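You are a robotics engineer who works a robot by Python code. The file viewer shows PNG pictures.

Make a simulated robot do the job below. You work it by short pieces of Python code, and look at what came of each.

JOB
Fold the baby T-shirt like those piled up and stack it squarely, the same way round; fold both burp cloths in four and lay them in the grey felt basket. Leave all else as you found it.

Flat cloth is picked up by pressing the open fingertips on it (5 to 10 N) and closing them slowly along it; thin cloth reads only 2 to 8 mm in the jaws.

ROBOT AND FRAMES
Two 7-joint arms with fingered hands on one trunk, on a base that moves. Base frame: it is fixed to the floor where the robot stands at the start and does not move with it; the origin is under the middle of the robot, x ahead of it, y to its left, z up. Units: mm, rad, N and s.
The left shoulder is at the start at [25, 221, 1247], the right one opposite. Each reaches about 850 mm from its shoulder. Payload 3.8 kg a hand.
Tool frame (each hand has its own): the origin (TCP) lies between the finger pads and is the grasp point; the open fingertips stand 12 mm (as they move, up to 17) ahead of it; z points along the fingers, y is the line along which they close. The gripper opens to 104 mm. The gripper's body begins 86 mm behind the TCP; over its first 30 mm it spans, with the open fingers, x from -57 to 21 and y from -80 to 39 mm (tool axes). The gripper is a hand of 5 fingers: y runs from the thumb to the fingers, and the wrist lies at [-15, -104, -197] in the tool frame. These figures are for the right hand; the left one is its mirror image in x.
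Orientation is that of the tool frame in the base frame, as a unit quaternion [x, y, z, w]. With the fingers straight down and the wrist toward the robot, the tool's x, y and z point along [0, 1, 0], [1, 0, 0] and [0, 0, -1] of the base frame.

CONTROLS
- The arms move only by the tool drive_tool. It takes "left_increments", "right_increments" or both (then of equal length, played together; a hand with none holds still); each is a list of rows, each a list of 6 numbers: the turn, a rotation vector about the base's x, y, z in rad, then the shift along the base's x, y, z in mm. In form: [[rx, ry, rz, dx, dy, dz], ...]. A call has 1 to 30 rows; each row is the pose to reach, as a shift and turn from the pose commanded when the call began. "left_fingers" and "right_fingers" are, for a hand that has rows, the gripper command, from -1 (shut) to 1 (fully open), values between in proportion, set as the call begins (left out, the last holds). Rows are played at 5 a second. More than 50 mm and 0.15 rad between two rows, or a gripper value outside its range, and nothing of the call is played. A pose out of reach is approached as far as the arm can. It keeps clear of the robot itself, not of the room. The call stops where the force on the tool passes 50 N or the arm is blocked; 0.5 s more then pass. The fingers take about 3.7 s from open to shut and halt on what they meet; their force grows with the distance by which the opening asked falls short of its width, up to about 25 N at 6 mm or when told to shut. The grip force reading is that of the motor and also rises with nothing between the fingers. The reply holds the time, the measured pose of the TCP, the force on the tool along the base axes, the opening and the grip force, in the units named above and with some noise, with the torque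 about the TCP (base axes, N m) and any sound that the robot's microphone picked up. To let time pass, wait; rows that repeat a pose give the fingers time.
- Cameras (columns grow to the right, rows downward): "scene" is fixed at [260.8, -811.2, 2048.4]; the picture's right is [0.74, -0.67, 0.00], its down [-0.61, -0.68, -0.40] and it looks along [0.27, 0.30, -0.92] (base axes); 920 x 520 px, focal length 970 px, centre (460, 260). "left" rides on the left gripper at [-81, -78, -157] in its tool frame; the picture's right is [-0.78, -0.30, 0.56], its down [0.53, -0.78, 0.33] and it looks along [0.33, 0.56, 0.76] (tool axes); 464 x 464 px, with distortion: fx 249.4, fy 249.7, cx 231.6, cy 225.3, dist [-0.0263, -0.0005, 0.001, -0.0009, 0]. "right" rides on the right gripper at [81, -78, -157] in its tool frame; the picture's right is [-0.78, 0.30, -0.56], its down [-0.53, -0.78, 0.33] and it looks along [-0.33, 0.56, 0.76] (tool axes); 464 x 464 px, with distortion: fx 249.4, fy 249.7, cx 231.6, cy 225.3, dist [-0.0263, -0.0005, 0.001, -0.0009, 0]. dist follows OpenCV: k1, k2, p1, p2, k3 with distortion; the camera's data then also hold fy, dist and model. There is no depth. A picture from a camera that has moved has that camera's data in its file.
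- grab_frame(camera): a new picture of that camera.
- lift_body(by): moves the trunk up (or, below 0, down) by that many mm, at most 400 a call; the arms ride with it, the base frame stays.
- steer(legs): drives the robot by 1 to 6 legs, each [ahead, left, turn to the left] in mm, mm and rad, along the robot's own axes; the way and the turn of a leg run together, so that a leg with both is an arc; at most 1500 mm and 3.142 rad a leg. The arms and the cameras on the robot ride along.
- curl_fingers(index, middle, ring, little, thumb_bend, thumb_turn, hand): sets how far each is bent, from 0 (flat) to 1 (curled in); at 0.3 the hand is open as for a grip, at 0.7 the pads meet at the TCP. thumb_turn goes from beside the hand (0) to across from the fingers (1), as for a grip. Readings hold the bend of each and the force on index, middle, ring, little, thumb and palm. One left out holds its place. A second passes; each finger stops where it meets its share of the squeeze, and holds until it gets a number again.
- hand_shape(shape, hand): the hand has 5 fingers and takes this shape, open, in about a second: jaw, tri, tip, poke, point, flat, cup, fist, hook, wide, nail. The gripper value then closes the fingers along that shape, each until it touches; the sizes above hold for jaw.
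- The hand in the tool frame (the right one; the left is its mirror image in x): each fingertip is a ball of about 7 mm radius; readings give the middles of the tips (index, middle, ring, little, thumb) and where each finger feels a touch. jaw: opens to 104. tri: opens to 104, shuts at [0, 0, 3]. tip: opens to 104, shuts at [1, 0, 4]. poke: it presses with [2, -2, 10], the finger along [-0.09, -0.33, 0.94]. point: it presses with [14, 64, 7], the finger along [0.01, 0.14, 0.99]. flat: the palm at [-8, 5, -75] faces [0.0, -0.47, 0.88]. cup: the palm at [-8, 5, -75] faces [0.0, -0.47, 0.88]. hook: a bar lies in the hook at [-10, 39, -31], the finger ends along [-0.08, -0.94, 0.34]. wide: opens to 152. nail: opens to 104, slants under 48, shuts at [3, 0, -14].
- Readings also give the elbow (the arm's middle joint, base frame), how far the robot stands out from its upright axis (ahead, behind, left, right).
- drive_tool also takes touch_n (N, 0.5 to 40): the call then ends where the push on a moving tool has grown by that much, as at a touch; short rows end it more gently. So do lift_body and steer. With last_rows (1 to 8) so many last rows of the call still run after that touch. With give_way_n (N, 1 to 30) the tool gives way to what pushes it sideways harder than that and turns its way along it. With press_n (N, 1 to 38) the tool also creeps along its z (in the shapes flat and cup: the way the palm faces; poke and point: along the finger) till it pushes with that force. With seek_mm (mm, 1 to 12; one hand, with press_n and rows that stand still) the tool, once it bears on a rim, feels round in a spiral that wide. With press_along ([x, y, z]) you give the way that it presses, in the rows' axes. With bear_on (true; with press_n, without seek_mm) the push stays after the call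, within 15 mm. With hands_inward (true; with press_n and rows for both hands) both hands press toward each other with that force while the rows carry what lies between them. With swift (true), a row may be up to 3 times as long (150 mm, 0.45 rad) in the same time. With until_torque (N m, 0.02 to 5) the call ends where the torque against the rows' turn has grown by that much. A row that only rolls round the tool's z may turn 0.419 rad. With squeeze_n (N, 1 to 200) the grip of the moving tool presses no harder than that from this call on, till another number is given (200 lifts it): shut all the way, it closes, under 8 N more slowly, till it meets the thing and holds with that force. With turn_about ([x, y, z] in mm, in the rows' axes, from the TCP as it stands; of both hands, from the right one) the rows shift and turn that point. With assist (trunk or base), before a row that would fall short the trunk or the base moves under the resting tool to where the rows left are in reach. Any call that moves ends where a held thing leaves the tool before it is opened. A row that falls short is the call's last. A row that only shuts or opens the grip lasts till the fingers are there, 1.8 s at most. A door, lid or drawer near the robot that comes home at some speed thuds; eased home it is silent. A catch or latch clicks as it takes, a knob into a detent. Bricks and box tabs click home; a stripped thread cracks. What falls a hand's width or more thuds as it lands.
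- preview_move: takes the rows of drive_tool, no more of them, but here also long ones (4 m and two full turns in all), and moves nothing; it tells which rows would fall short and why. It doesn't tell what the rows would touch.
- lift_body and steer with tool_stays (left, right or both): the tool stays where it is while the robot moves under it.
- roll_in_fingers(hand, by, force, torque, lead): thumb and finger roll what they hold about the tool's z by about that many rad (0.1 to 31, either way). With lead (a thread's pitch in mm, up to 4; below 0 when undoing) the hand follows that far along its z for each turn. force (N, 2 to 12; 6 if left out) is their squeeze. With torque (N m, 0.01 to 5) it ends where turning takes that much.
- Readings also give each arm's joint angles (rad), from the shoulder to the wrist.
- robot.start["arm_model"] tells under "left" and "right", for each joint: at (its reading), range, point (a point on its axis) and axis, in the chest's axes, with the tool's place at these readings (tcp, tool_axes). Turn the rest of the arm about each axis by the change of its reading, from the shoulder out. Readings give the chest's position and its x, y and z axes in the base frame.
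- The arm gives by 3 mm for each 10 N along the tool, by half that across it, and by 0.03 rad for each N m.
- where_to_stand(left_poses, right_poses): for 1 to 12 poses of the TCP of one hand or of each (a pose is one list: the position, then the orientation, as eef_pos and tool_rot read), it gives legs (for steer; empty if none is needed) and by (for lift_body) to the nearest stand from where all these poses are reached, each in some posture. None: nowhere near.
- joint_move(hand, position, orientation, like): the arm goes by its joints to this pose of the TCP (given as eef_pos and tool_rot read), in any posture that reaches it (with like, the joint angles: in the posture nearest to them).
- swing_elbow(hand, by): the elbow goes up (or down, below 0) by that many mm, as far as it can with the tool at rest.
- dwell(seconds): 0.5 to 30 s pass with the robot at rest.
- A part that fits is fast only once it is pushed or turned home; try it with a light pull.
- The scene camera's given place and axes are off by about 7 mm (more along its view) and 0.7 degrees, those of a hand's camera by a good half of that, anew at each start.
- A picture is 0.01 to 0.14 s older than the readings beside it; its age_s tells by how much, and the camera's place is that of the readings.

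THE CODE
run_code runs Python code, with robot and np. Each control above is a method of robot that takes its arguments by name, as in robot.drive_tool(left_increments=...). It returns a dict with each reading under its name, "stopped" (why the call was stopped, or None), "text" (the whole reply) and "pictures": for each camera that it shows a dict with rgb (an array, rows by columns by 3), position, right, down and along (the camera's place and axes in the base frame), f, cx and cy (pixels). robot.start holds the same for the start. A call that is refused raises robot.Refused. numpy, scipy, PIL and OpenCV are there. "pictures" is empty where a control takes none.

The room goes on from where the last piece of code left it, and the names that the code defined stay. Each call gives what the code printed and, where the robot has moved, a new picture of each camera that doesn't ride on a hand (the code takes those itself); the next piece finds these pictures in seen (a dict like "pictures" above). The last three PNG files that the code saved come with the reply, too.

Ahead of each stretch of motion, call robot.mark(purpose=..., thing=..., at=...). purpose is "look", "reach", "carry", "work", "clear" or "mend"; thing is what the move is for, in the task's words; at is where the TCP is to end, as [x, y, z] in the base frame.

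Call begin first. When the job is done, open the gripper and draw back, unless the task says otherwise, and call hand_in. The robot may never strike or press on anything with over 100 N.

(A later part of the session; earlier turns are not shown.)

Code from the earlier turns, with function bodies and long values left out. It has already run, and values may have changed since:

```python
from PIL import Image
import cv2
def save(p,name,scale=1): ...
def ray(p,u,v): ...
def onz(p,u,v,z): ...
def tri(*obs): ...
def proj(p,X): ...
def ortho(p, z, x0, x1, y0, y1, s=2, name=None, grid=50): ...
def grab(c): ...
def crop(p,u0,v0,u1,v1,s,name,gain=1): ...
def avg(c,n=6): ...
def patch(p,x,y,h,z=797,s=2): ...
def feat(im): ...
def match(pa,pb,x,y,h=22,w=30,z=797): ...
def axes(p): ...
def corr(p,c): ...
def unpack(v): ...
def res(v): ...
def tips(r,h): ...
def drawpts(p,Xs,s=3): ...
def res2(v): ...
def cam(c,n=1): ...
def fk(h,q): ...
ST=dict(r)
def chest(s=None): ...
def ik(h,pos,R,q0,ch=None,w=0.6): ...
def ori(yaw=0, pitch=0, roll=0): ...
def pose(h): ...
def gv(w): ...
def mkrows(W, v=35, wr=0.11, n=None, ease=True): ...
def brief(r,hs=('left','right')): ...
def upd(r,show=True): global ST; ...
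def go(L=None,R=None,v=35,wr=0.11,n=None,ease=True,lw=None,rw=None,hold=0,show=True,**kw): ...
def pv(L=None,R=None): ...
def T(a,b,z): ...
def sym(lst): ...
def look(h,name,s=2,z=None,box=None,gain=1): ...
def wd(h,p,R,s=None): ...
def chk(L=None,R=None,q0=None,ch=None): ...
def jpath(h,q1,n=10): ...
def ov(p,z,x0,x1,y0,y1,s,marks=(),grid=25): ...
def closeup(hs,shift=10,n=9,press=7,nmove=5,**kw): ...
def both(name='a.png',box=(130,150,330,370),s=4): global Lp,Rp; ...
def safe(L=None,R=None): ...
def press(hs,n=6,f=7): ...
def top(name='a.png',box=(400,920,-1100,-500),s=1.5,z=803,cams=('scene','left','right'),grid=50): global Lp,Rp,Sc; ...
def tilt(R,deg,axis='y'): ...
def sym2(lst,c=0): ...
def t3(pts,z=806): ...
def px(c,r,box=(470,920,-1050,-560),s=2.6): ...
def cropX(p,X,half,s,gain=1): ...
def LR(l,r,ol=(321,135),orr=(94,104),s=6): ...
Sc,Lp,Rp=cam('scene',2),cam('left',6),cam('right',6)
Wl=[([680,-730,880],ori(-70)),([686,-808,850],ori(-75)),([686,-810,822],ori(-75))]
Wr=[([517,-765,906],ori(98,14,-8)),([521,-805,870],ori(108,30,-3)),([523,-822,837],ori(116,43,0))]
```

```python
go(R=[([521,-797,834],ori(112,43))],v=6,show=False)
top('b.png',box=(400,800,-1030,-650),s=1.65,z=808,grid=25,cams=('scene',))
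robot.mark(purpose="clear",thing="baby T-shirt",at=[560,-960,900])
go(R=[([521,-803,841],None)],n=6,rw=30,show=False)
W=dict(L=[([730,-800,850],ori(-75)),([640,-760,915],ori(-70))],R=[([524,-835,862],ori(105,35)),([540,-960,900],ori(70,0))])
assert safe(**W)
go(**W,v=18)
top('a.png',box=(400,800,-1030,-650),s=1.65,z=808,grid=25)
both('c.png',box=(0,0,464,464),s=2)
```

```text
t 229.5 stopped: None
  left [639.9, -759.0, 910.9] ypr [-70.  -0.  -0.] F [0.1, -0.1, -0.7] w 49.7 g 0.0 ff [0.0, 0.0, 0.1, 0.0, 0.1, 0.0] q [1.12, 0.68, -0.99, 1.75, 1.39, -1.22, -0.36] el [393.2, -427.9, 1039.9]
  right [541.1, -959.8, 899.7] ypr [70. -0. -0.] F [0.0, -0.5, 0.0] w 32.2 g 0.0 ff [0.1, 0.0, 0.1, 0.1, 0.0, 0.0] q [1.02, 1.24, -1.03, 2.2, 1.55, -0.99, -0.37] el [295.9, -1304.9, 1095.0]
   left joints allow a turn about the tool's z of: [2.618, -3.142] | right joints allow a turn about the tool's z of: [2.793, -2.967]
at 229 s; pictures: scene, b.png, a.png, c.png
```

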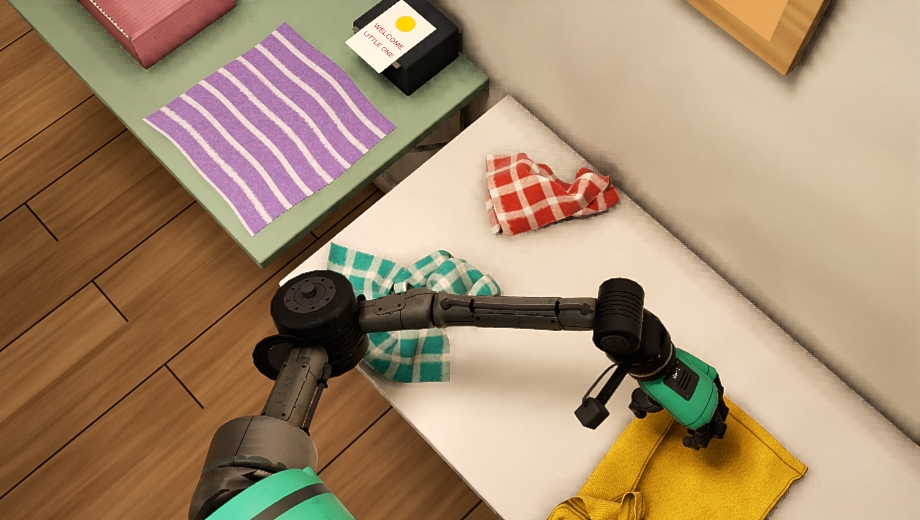

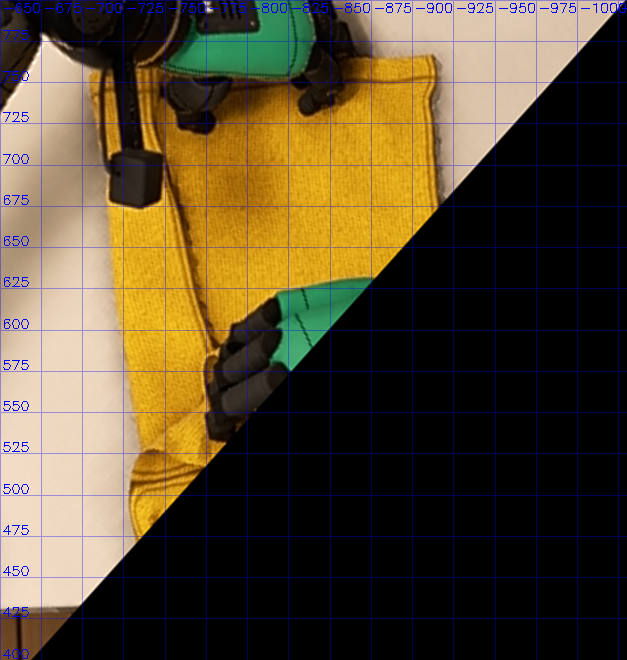

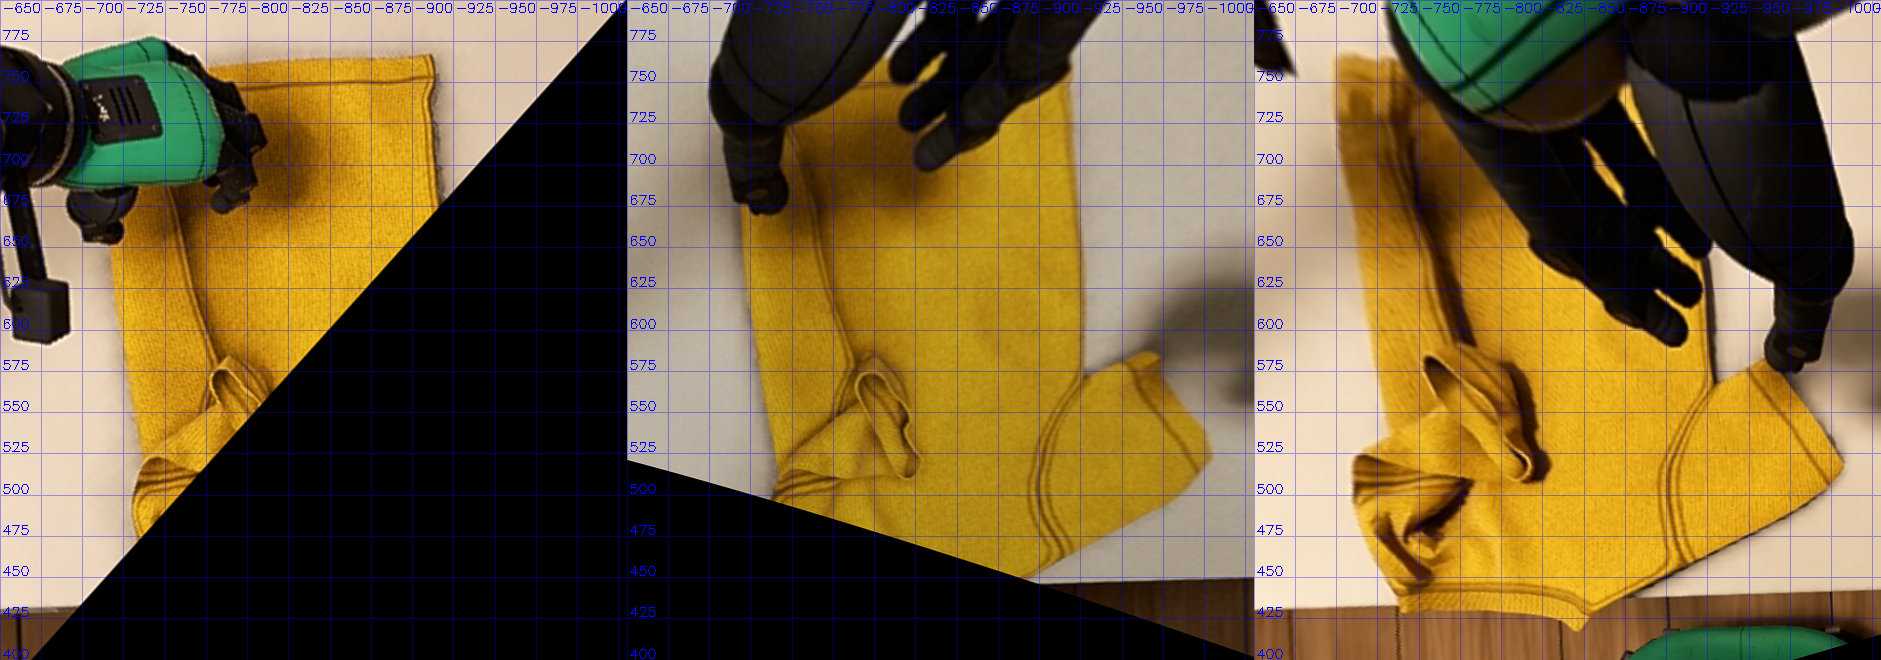

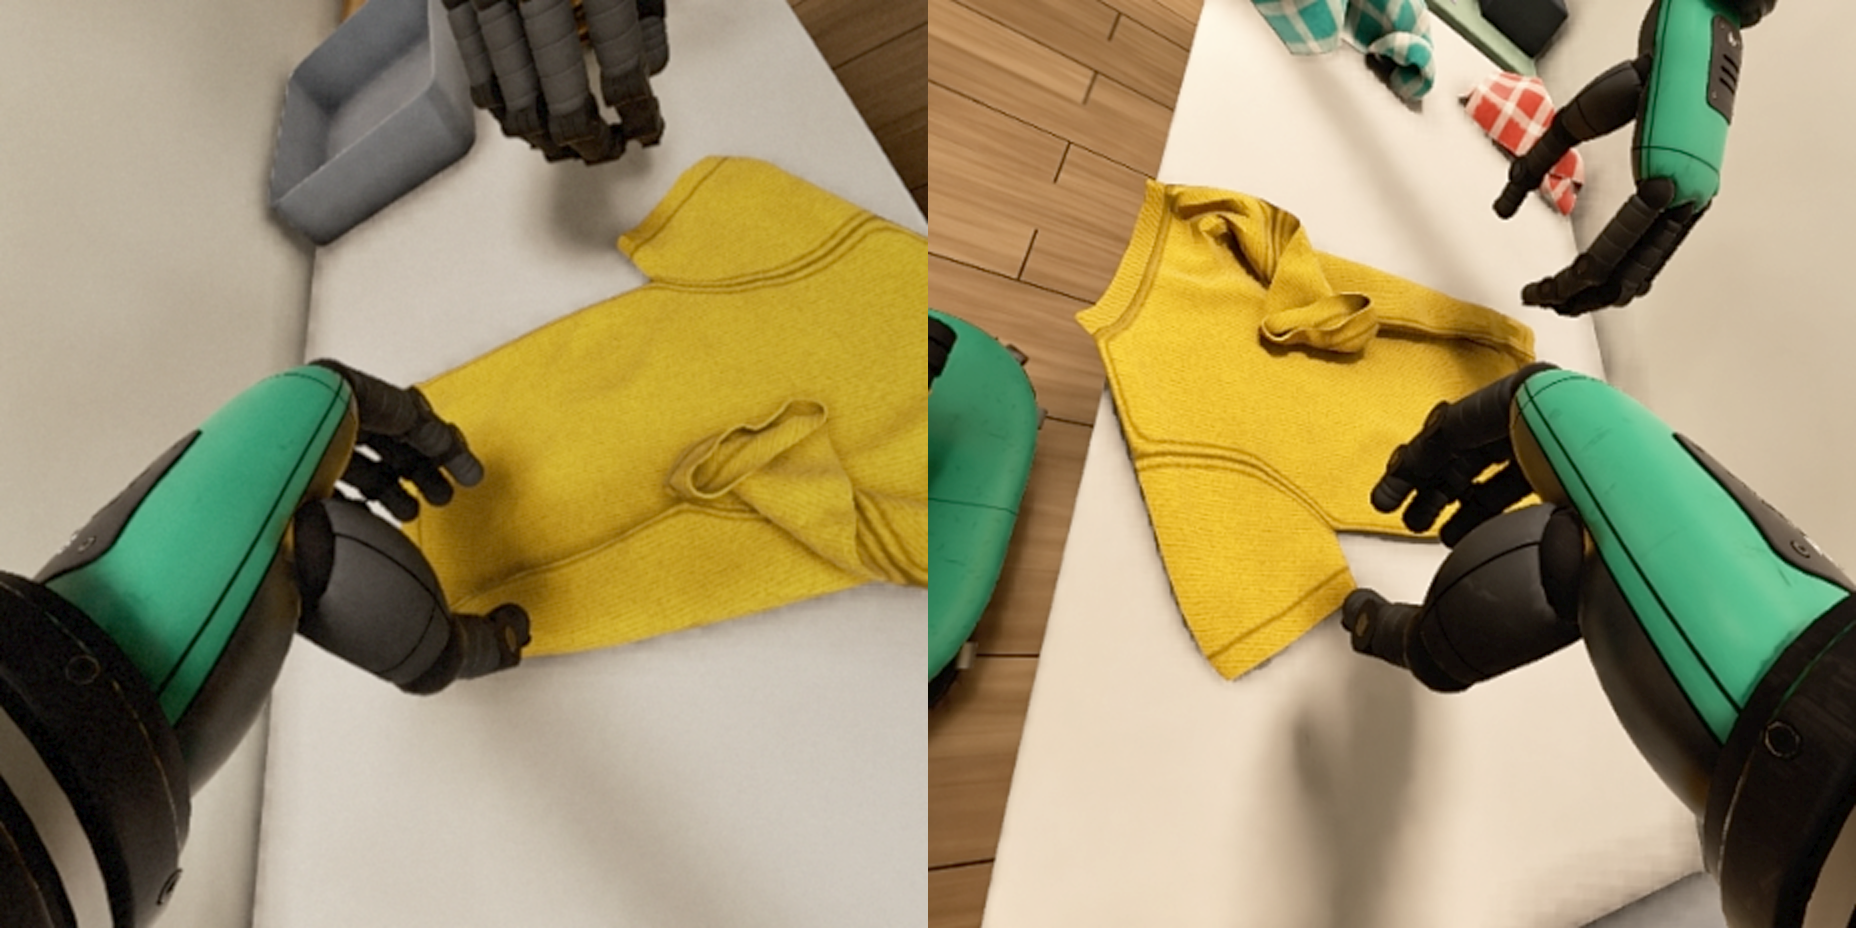

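```python
robot.mark(purpose="reach",thing="baby T-shirt right sleeve",at=[514,-968,815])
W=dict(L=[([600,-800,905],ori(-66)),([540,-900,890],ori(-60)),([515,-965,860],ori(-58))],R=[([620,-1000,905],ori(72)),([690,-1010,905],ori(76)),([700,-1010,900],ori(78))])
assert safe(**W)
go(**W,v=25,lw=32,rw=60)
Lp,Rp=cam('left',3),cam('right',3)
Image.fromarray(np.hstack([ov(Lp,803,420,620,-1050,-850,4,tips(ST,'left')),ov(Rp,803,500,800,-1020,-720,8/3)[:800]])).save('a.png')
```

```text
t 232.5 stopped: None
  left [514.6, -965.1, 860.2] ypr [-58.   0.   0.] F [0.1, 0.0, -0.6] w 32.5 g 0.0 ff [0.0, 0.0, 0.0, 0.1, 0.0, 0.1] q [1.04, 0.24, -1.3, 1.91, 0.69, -1.26, 0.47] el [417.0, -551.9, 985.8]
  right [699.3, -1010.3, 899.3] ypr [78.  0.  0.] F [0.1, -0.5, -0.1] w 58.2 g 0.1 ff [0.1, 0.0, 0.0, 0.0, 0.0, 0.0] q [1.21, 0.86, -1.02, 1.41, 1.74, -1.27, -0.94] el [386.9, -1239.0, 1071.9]
   left joints allow a turn about the tool's z of: [2.443, -1.222] | right joints allow a turn about the tool's z of: [3.84, -1.92]
at 232 s; pictures: scene, a.png
```

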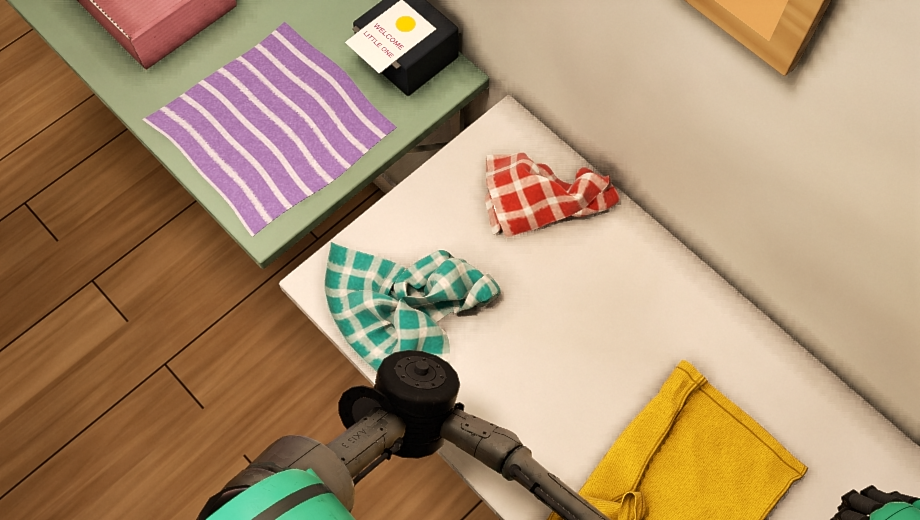

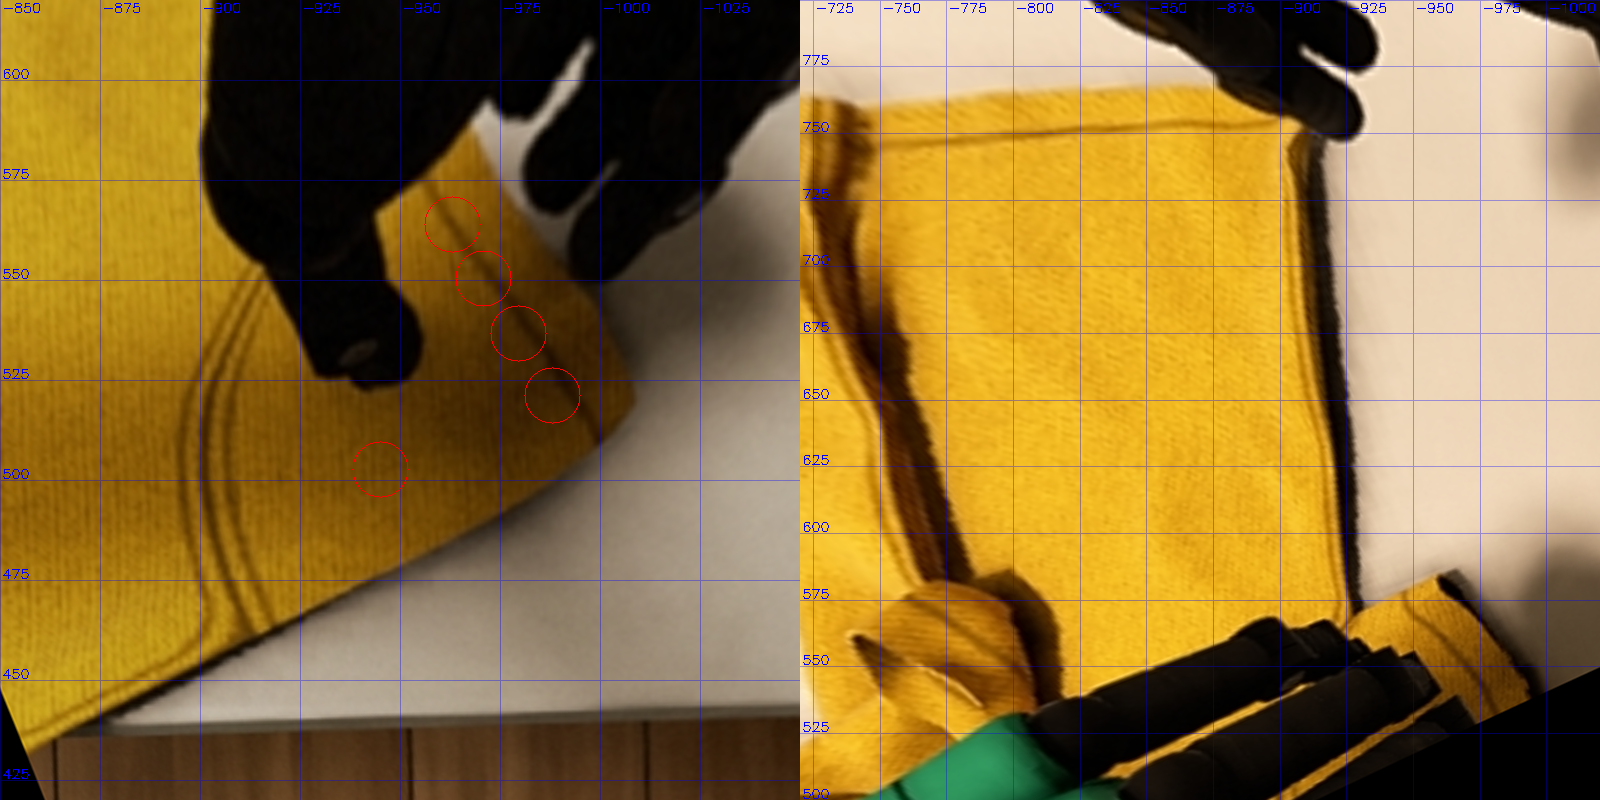

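```python
go(L=[([512,-972,838],None),([511.5,-973,821],None)],v=14,show=False)
press(['left'],5,8)
closeup(['left'],-8,n=9,press=8,nmove=6);print(ST['left_fingertips'])
robot.mark(purpose="work",thing="baby T-shirt (fold right side in)",at=[507,-800,836])
Wl=[([507,-955,850],ori(-62,0)),([506,-915,884],ori(-70,8)),([506,-872,893],ori(-80,18)),([507,-840,884],ori(-90,28))]
assert safe(L=Wl)
go(L=Wl,v=12)
both(box=(0,0,464,464),s=2)
top('b.png',box=(400,800,-1000,-680),s=1.9,z=806,grid=25)
```

```text
t 235.2 stopped: None
  left [512.0, -973.2, 815.9] ypr [-58.   1.   0.] F [0.6, 0.2, 10.0] w 30.9 g 0.0 ff [0.0, 0.0, 0.0, 0.0, 0.1, 0.0] q [0.97, 0.22, -1.35, 1.83, 0.6, -1.16, 0.46] el [405.0, -555.0, 970.0]
  right [698.5, -1009.9, 899.6] ypr [78.  0. -0.] F [0.2, -0.5, -0.2] w 58.2 g 0.1 ff [0.0, 0.0, 0.1, 0.1, 0.0, 0.1] q [1.2, 0.86, -1.02, 1.42, 1.74, -1.27, -0.94] el [386.9, -1239.0, 1071.9]
   left joints allow a turn about the tool's z of: [2.269, -1.396]
t 237.5 stopped: None
  left [507.3, -967.0, 816.1] ypr [-58.   0.   0.] F [-0.2, 0.3, 7.4] w 0.0 g 25.0 ff [0.1, 0.1, 0.1, 0.0, 0.1, 0.1] q [0.97, 0.25, -1.35, 1.87, 0.6, -1.17, 0.47] el [402.9, -549.0, 969.1]
  right [698.7, -1009.9, 899.7] ypr [78.  0. -0.] F [0.0, -0.3, -0.3] w 58.2 g 0.0 ff [0.1, 0.0, 0.1, 0.1, 0.1, 0.0] q [1.21, 0.86, -1.02, 1.42, 1.74, -1.27, -0.94] el [386.9, -1239.0, 1071.9]
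   left joints allow a turn about the tool's z of: [2.269, -1.396]
[[-5.9, 4.4, 5.2], [10.6, 4.2, 3.5], [27.4, -0.9, -0.9], [42.6, 2.0, -12.0], [1.3, -7.1, 4.7]]
t 241.2 stopped: None
  left [507.5, -839.2, 880.0] ypr [-90.  28.  -0.] F [0.2, -0.8, -0.9] w 0.0 g 25.0 ff [0.0, 0.0, 0.0, 0.0, 0.0, 0.0] q [0.82, 0.85, -1.07, 2.04, 1.8, -0.74, -0.9] el [327.0, -391.1, 1005.1]
  right [699.0, -1010.2, 899.5] ypr [78.  0. -0.] F [0.3, -0.2, 0.2] w 58.2 g 0.0 ff [0.1, 0.1, 0.0, 0.0, 0.1, 0.0] q [1.21, 0.86, -1.02, 1.42, 1.74, -1.27, -0.94] el [386.9, -1239.0, 1071.9]
   left joints allow a turn about the tool's z of: [2.793, -0.349]
at 241 s; pictures: scene, a.png, b.png
```

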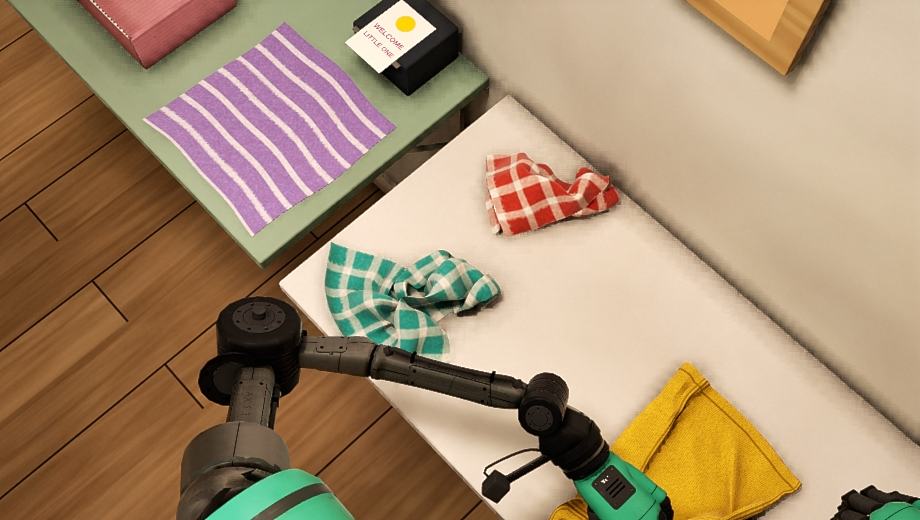

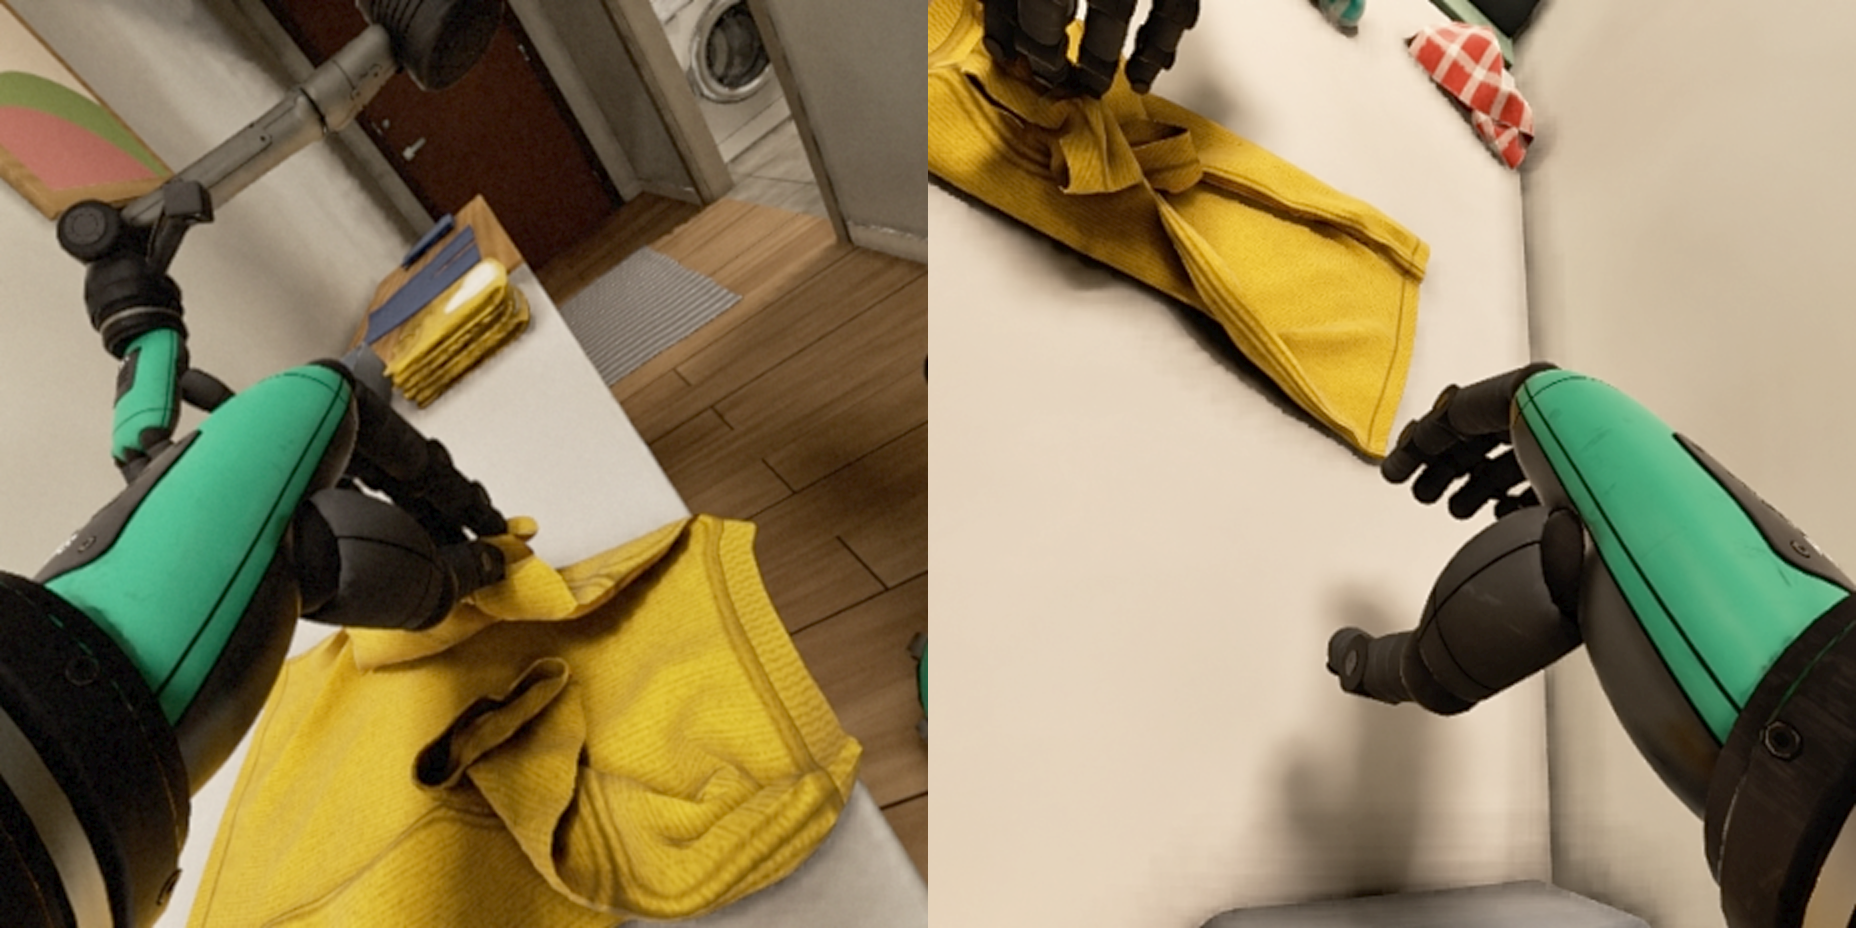

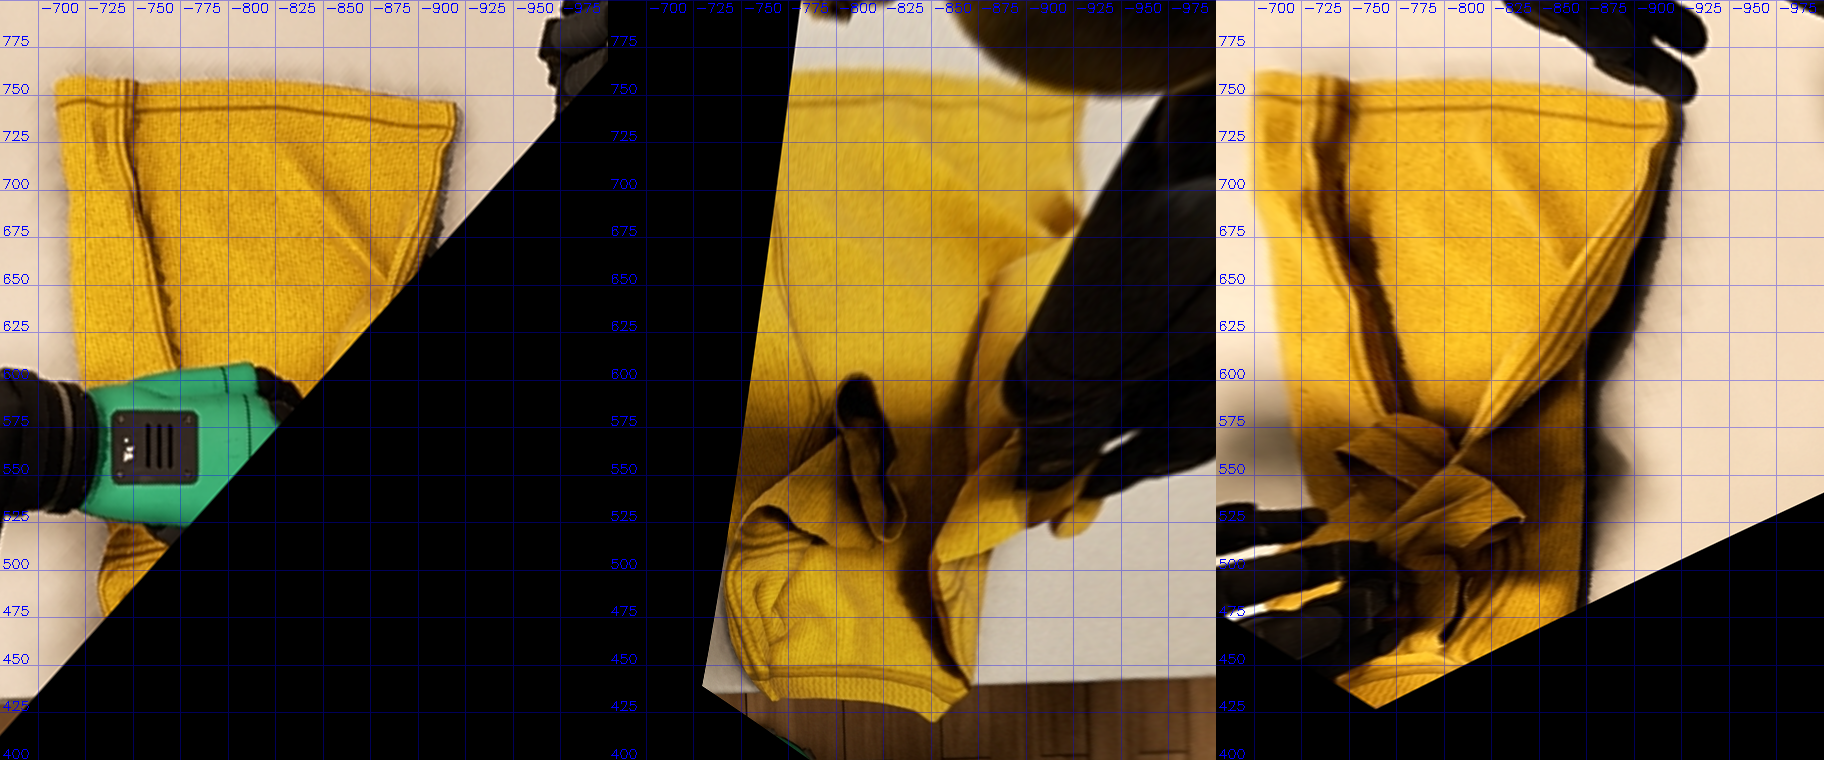

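```python
import inspect
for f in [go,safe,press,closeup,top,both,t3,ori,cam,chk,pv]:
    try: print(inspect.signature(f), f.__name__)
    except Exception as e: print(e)
brief(ST) if True else None
both('cur',(400,800,-1000,-640),2)
```

```text
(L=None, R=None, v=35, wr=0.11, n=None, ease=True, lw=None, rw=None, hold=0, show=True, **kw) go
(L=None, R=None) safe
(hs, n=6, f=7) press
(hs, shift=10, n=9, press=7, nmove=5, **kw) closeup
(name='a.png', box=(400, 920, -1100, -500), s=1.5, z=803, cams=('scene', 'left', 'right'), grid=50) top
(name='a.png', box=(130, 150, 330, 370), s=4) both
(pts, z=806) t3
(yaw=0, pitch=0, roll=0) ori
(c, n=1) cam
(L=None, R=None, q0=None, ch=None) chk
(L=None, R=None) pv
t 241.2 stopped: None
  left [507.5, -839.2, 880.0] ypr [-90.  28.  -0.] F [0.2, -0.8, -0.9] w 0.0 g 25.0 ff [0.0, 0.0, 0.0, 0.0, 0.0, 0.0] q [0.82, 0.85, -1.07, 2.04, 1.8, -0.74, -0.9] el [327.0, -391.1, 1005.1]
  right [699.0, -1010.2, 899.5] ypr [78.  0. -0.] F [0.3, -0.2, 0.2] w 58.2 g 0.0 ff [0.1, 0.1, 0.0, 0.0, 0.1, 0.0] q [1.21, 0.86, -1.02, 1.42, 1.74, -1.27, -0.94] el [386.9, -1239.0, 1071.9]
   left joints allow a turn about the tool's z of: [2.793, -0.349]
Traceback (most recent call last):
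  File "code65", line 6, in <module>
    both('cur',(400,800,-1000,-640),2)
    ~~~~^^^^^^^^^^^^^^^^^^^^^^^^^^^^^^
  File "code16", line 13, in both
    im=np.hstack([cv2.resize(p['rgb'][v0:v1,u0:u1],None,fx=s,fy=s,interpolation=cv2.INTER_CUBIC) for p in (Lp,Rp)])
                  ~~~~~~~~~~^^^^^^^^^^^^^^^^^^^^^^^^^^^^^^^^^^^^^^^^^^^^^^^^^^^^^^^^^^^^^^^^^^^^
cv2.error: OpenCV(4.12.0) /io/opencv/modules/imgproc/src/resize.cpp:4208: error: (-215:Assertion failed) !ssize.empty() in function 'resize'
at 241 s; pictures: none, as the robot has not moved
```

```python
from PIL import Image
top('a.png',box=(400,800,-1000,-640),s=1.6,z=806)
im=np.hstack([cv2.resize(p['rgb'],None,fx=2,fy=2,interpolation=cv2.INTER_CUBIC) for p in (Lp,Rp)])
Image.fromarray(im).save('b.png')
Image.fromarray(cv2.resize(Sc['rgb'],None,fx=1.5,fy=1.5,interpolation=cv2.INTER_CUBIC)).save('c.png')
```

```text
at 241 s; pictures: a.png, b.png, c.png
```

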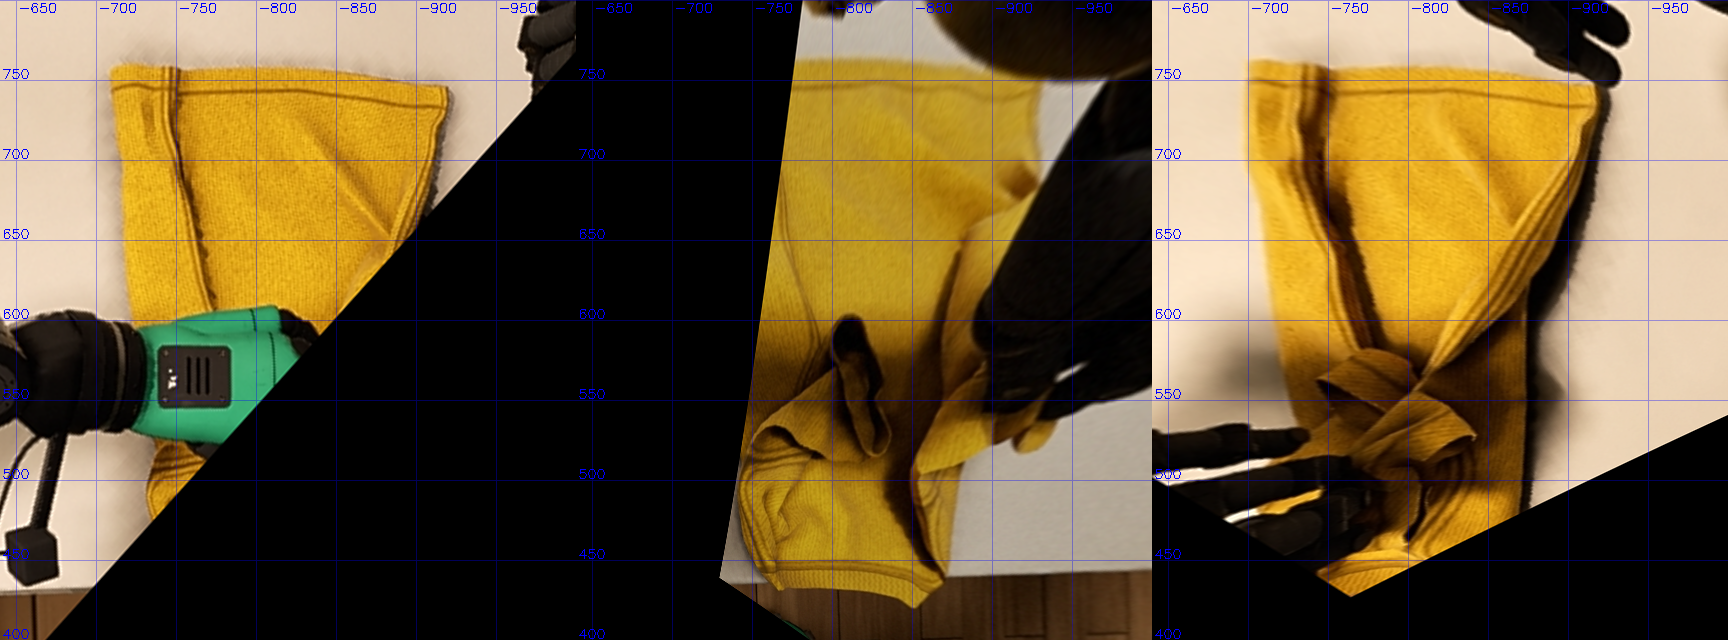

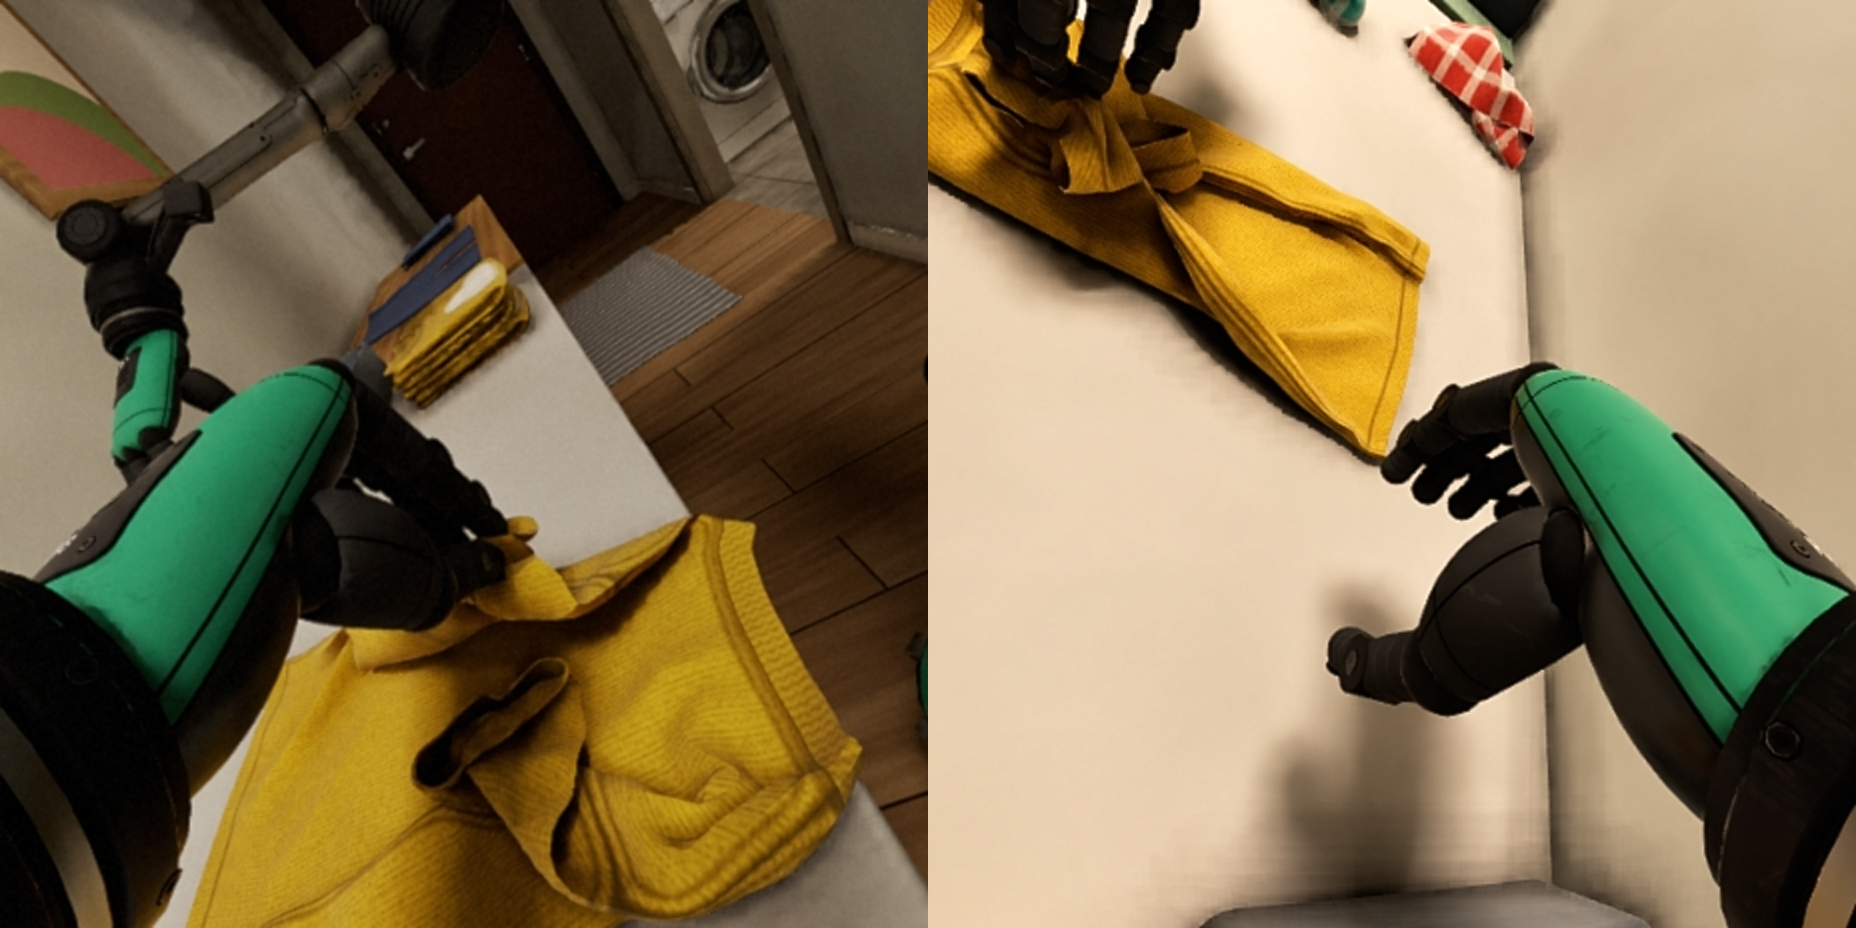

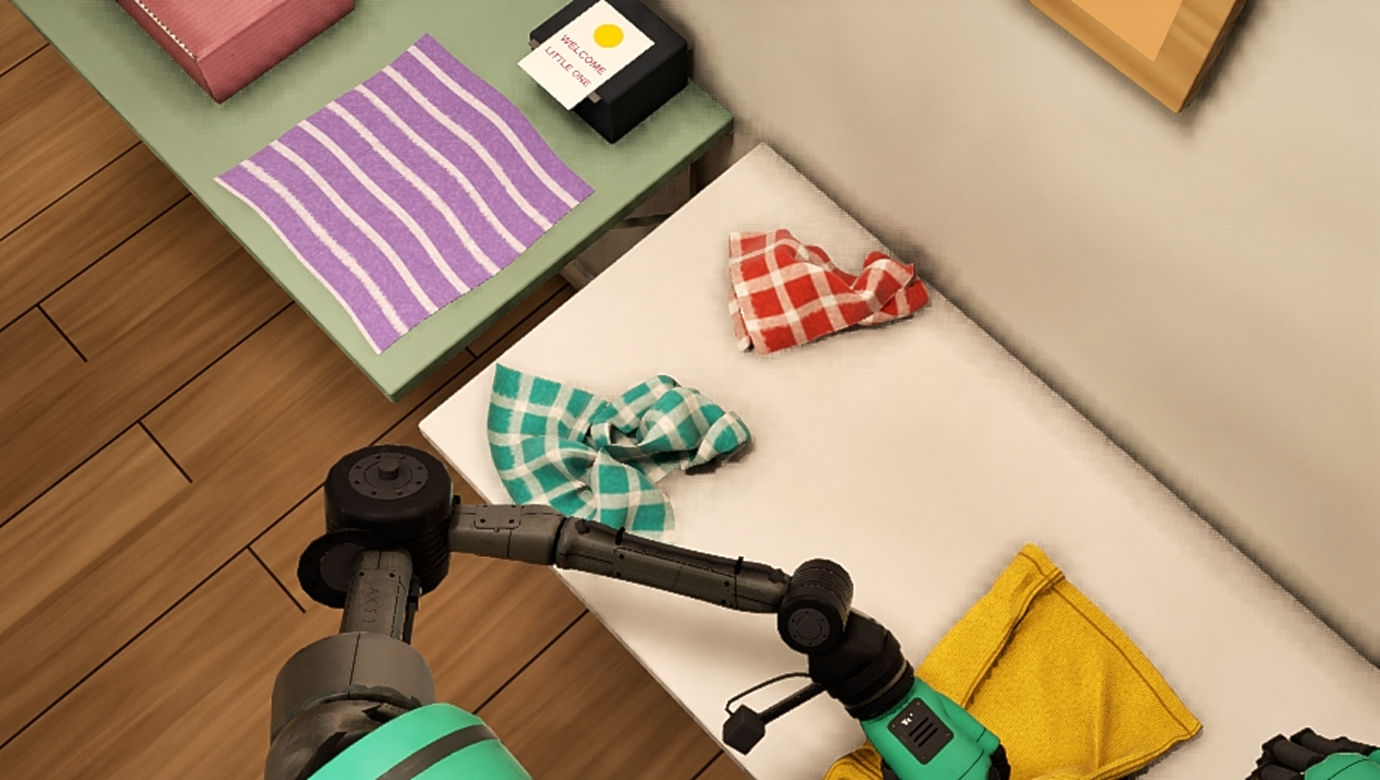

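```python
robot.mark(purpose='work',thing='baby T-shirt',at=[507,-820,868])
Lw=[((507,-820,868),ori(-98,34))]
assert safe(L=Lw)
go(L=Lw,v=12)
top('a.png',box=(400,800,-1000,-640),s=1.6,z=806)
im=np.hstack([cv2.resize(p['rgb'],None,fx=2,fy=2,interpolation=cv2.INTER_CUBIC) for p in (Lp,Rp)])
Image.fromarray(im).save('b.png')
```

```text
t 242.4 stopped: None
  left [507.2, -819.4, 866.9] ypr [-98.  34.  -0.] F [0.3, -0.9, -1.2] w 0.0 g 25.7 ff [0.0, 0.0, 0.0, 0.1, 0.0, 0.0] q [0.72, 0.83, -0.96, 1.9, 2.07, -0.91, -1.29] el [315.2, -395.9, 988.0]
  right [699.2, -1010.0, 899.5] ypr [78.  0.  0.] F [0.2, -0.1, 0.3] w 58.2 g 0.1 ff [0.1, 0.0, 0.1, 0.1, 0.0, 0.0] q [1.21, 0.86, -1.02, 1.42, 1.74, -1.27, -0.94] el [386.9, -1239.0, 1071.9]
   left joints allow a turn about the tool's z of: [2.443, -0.524]
at 242 s; pictures: scene, a.png, b.png
```

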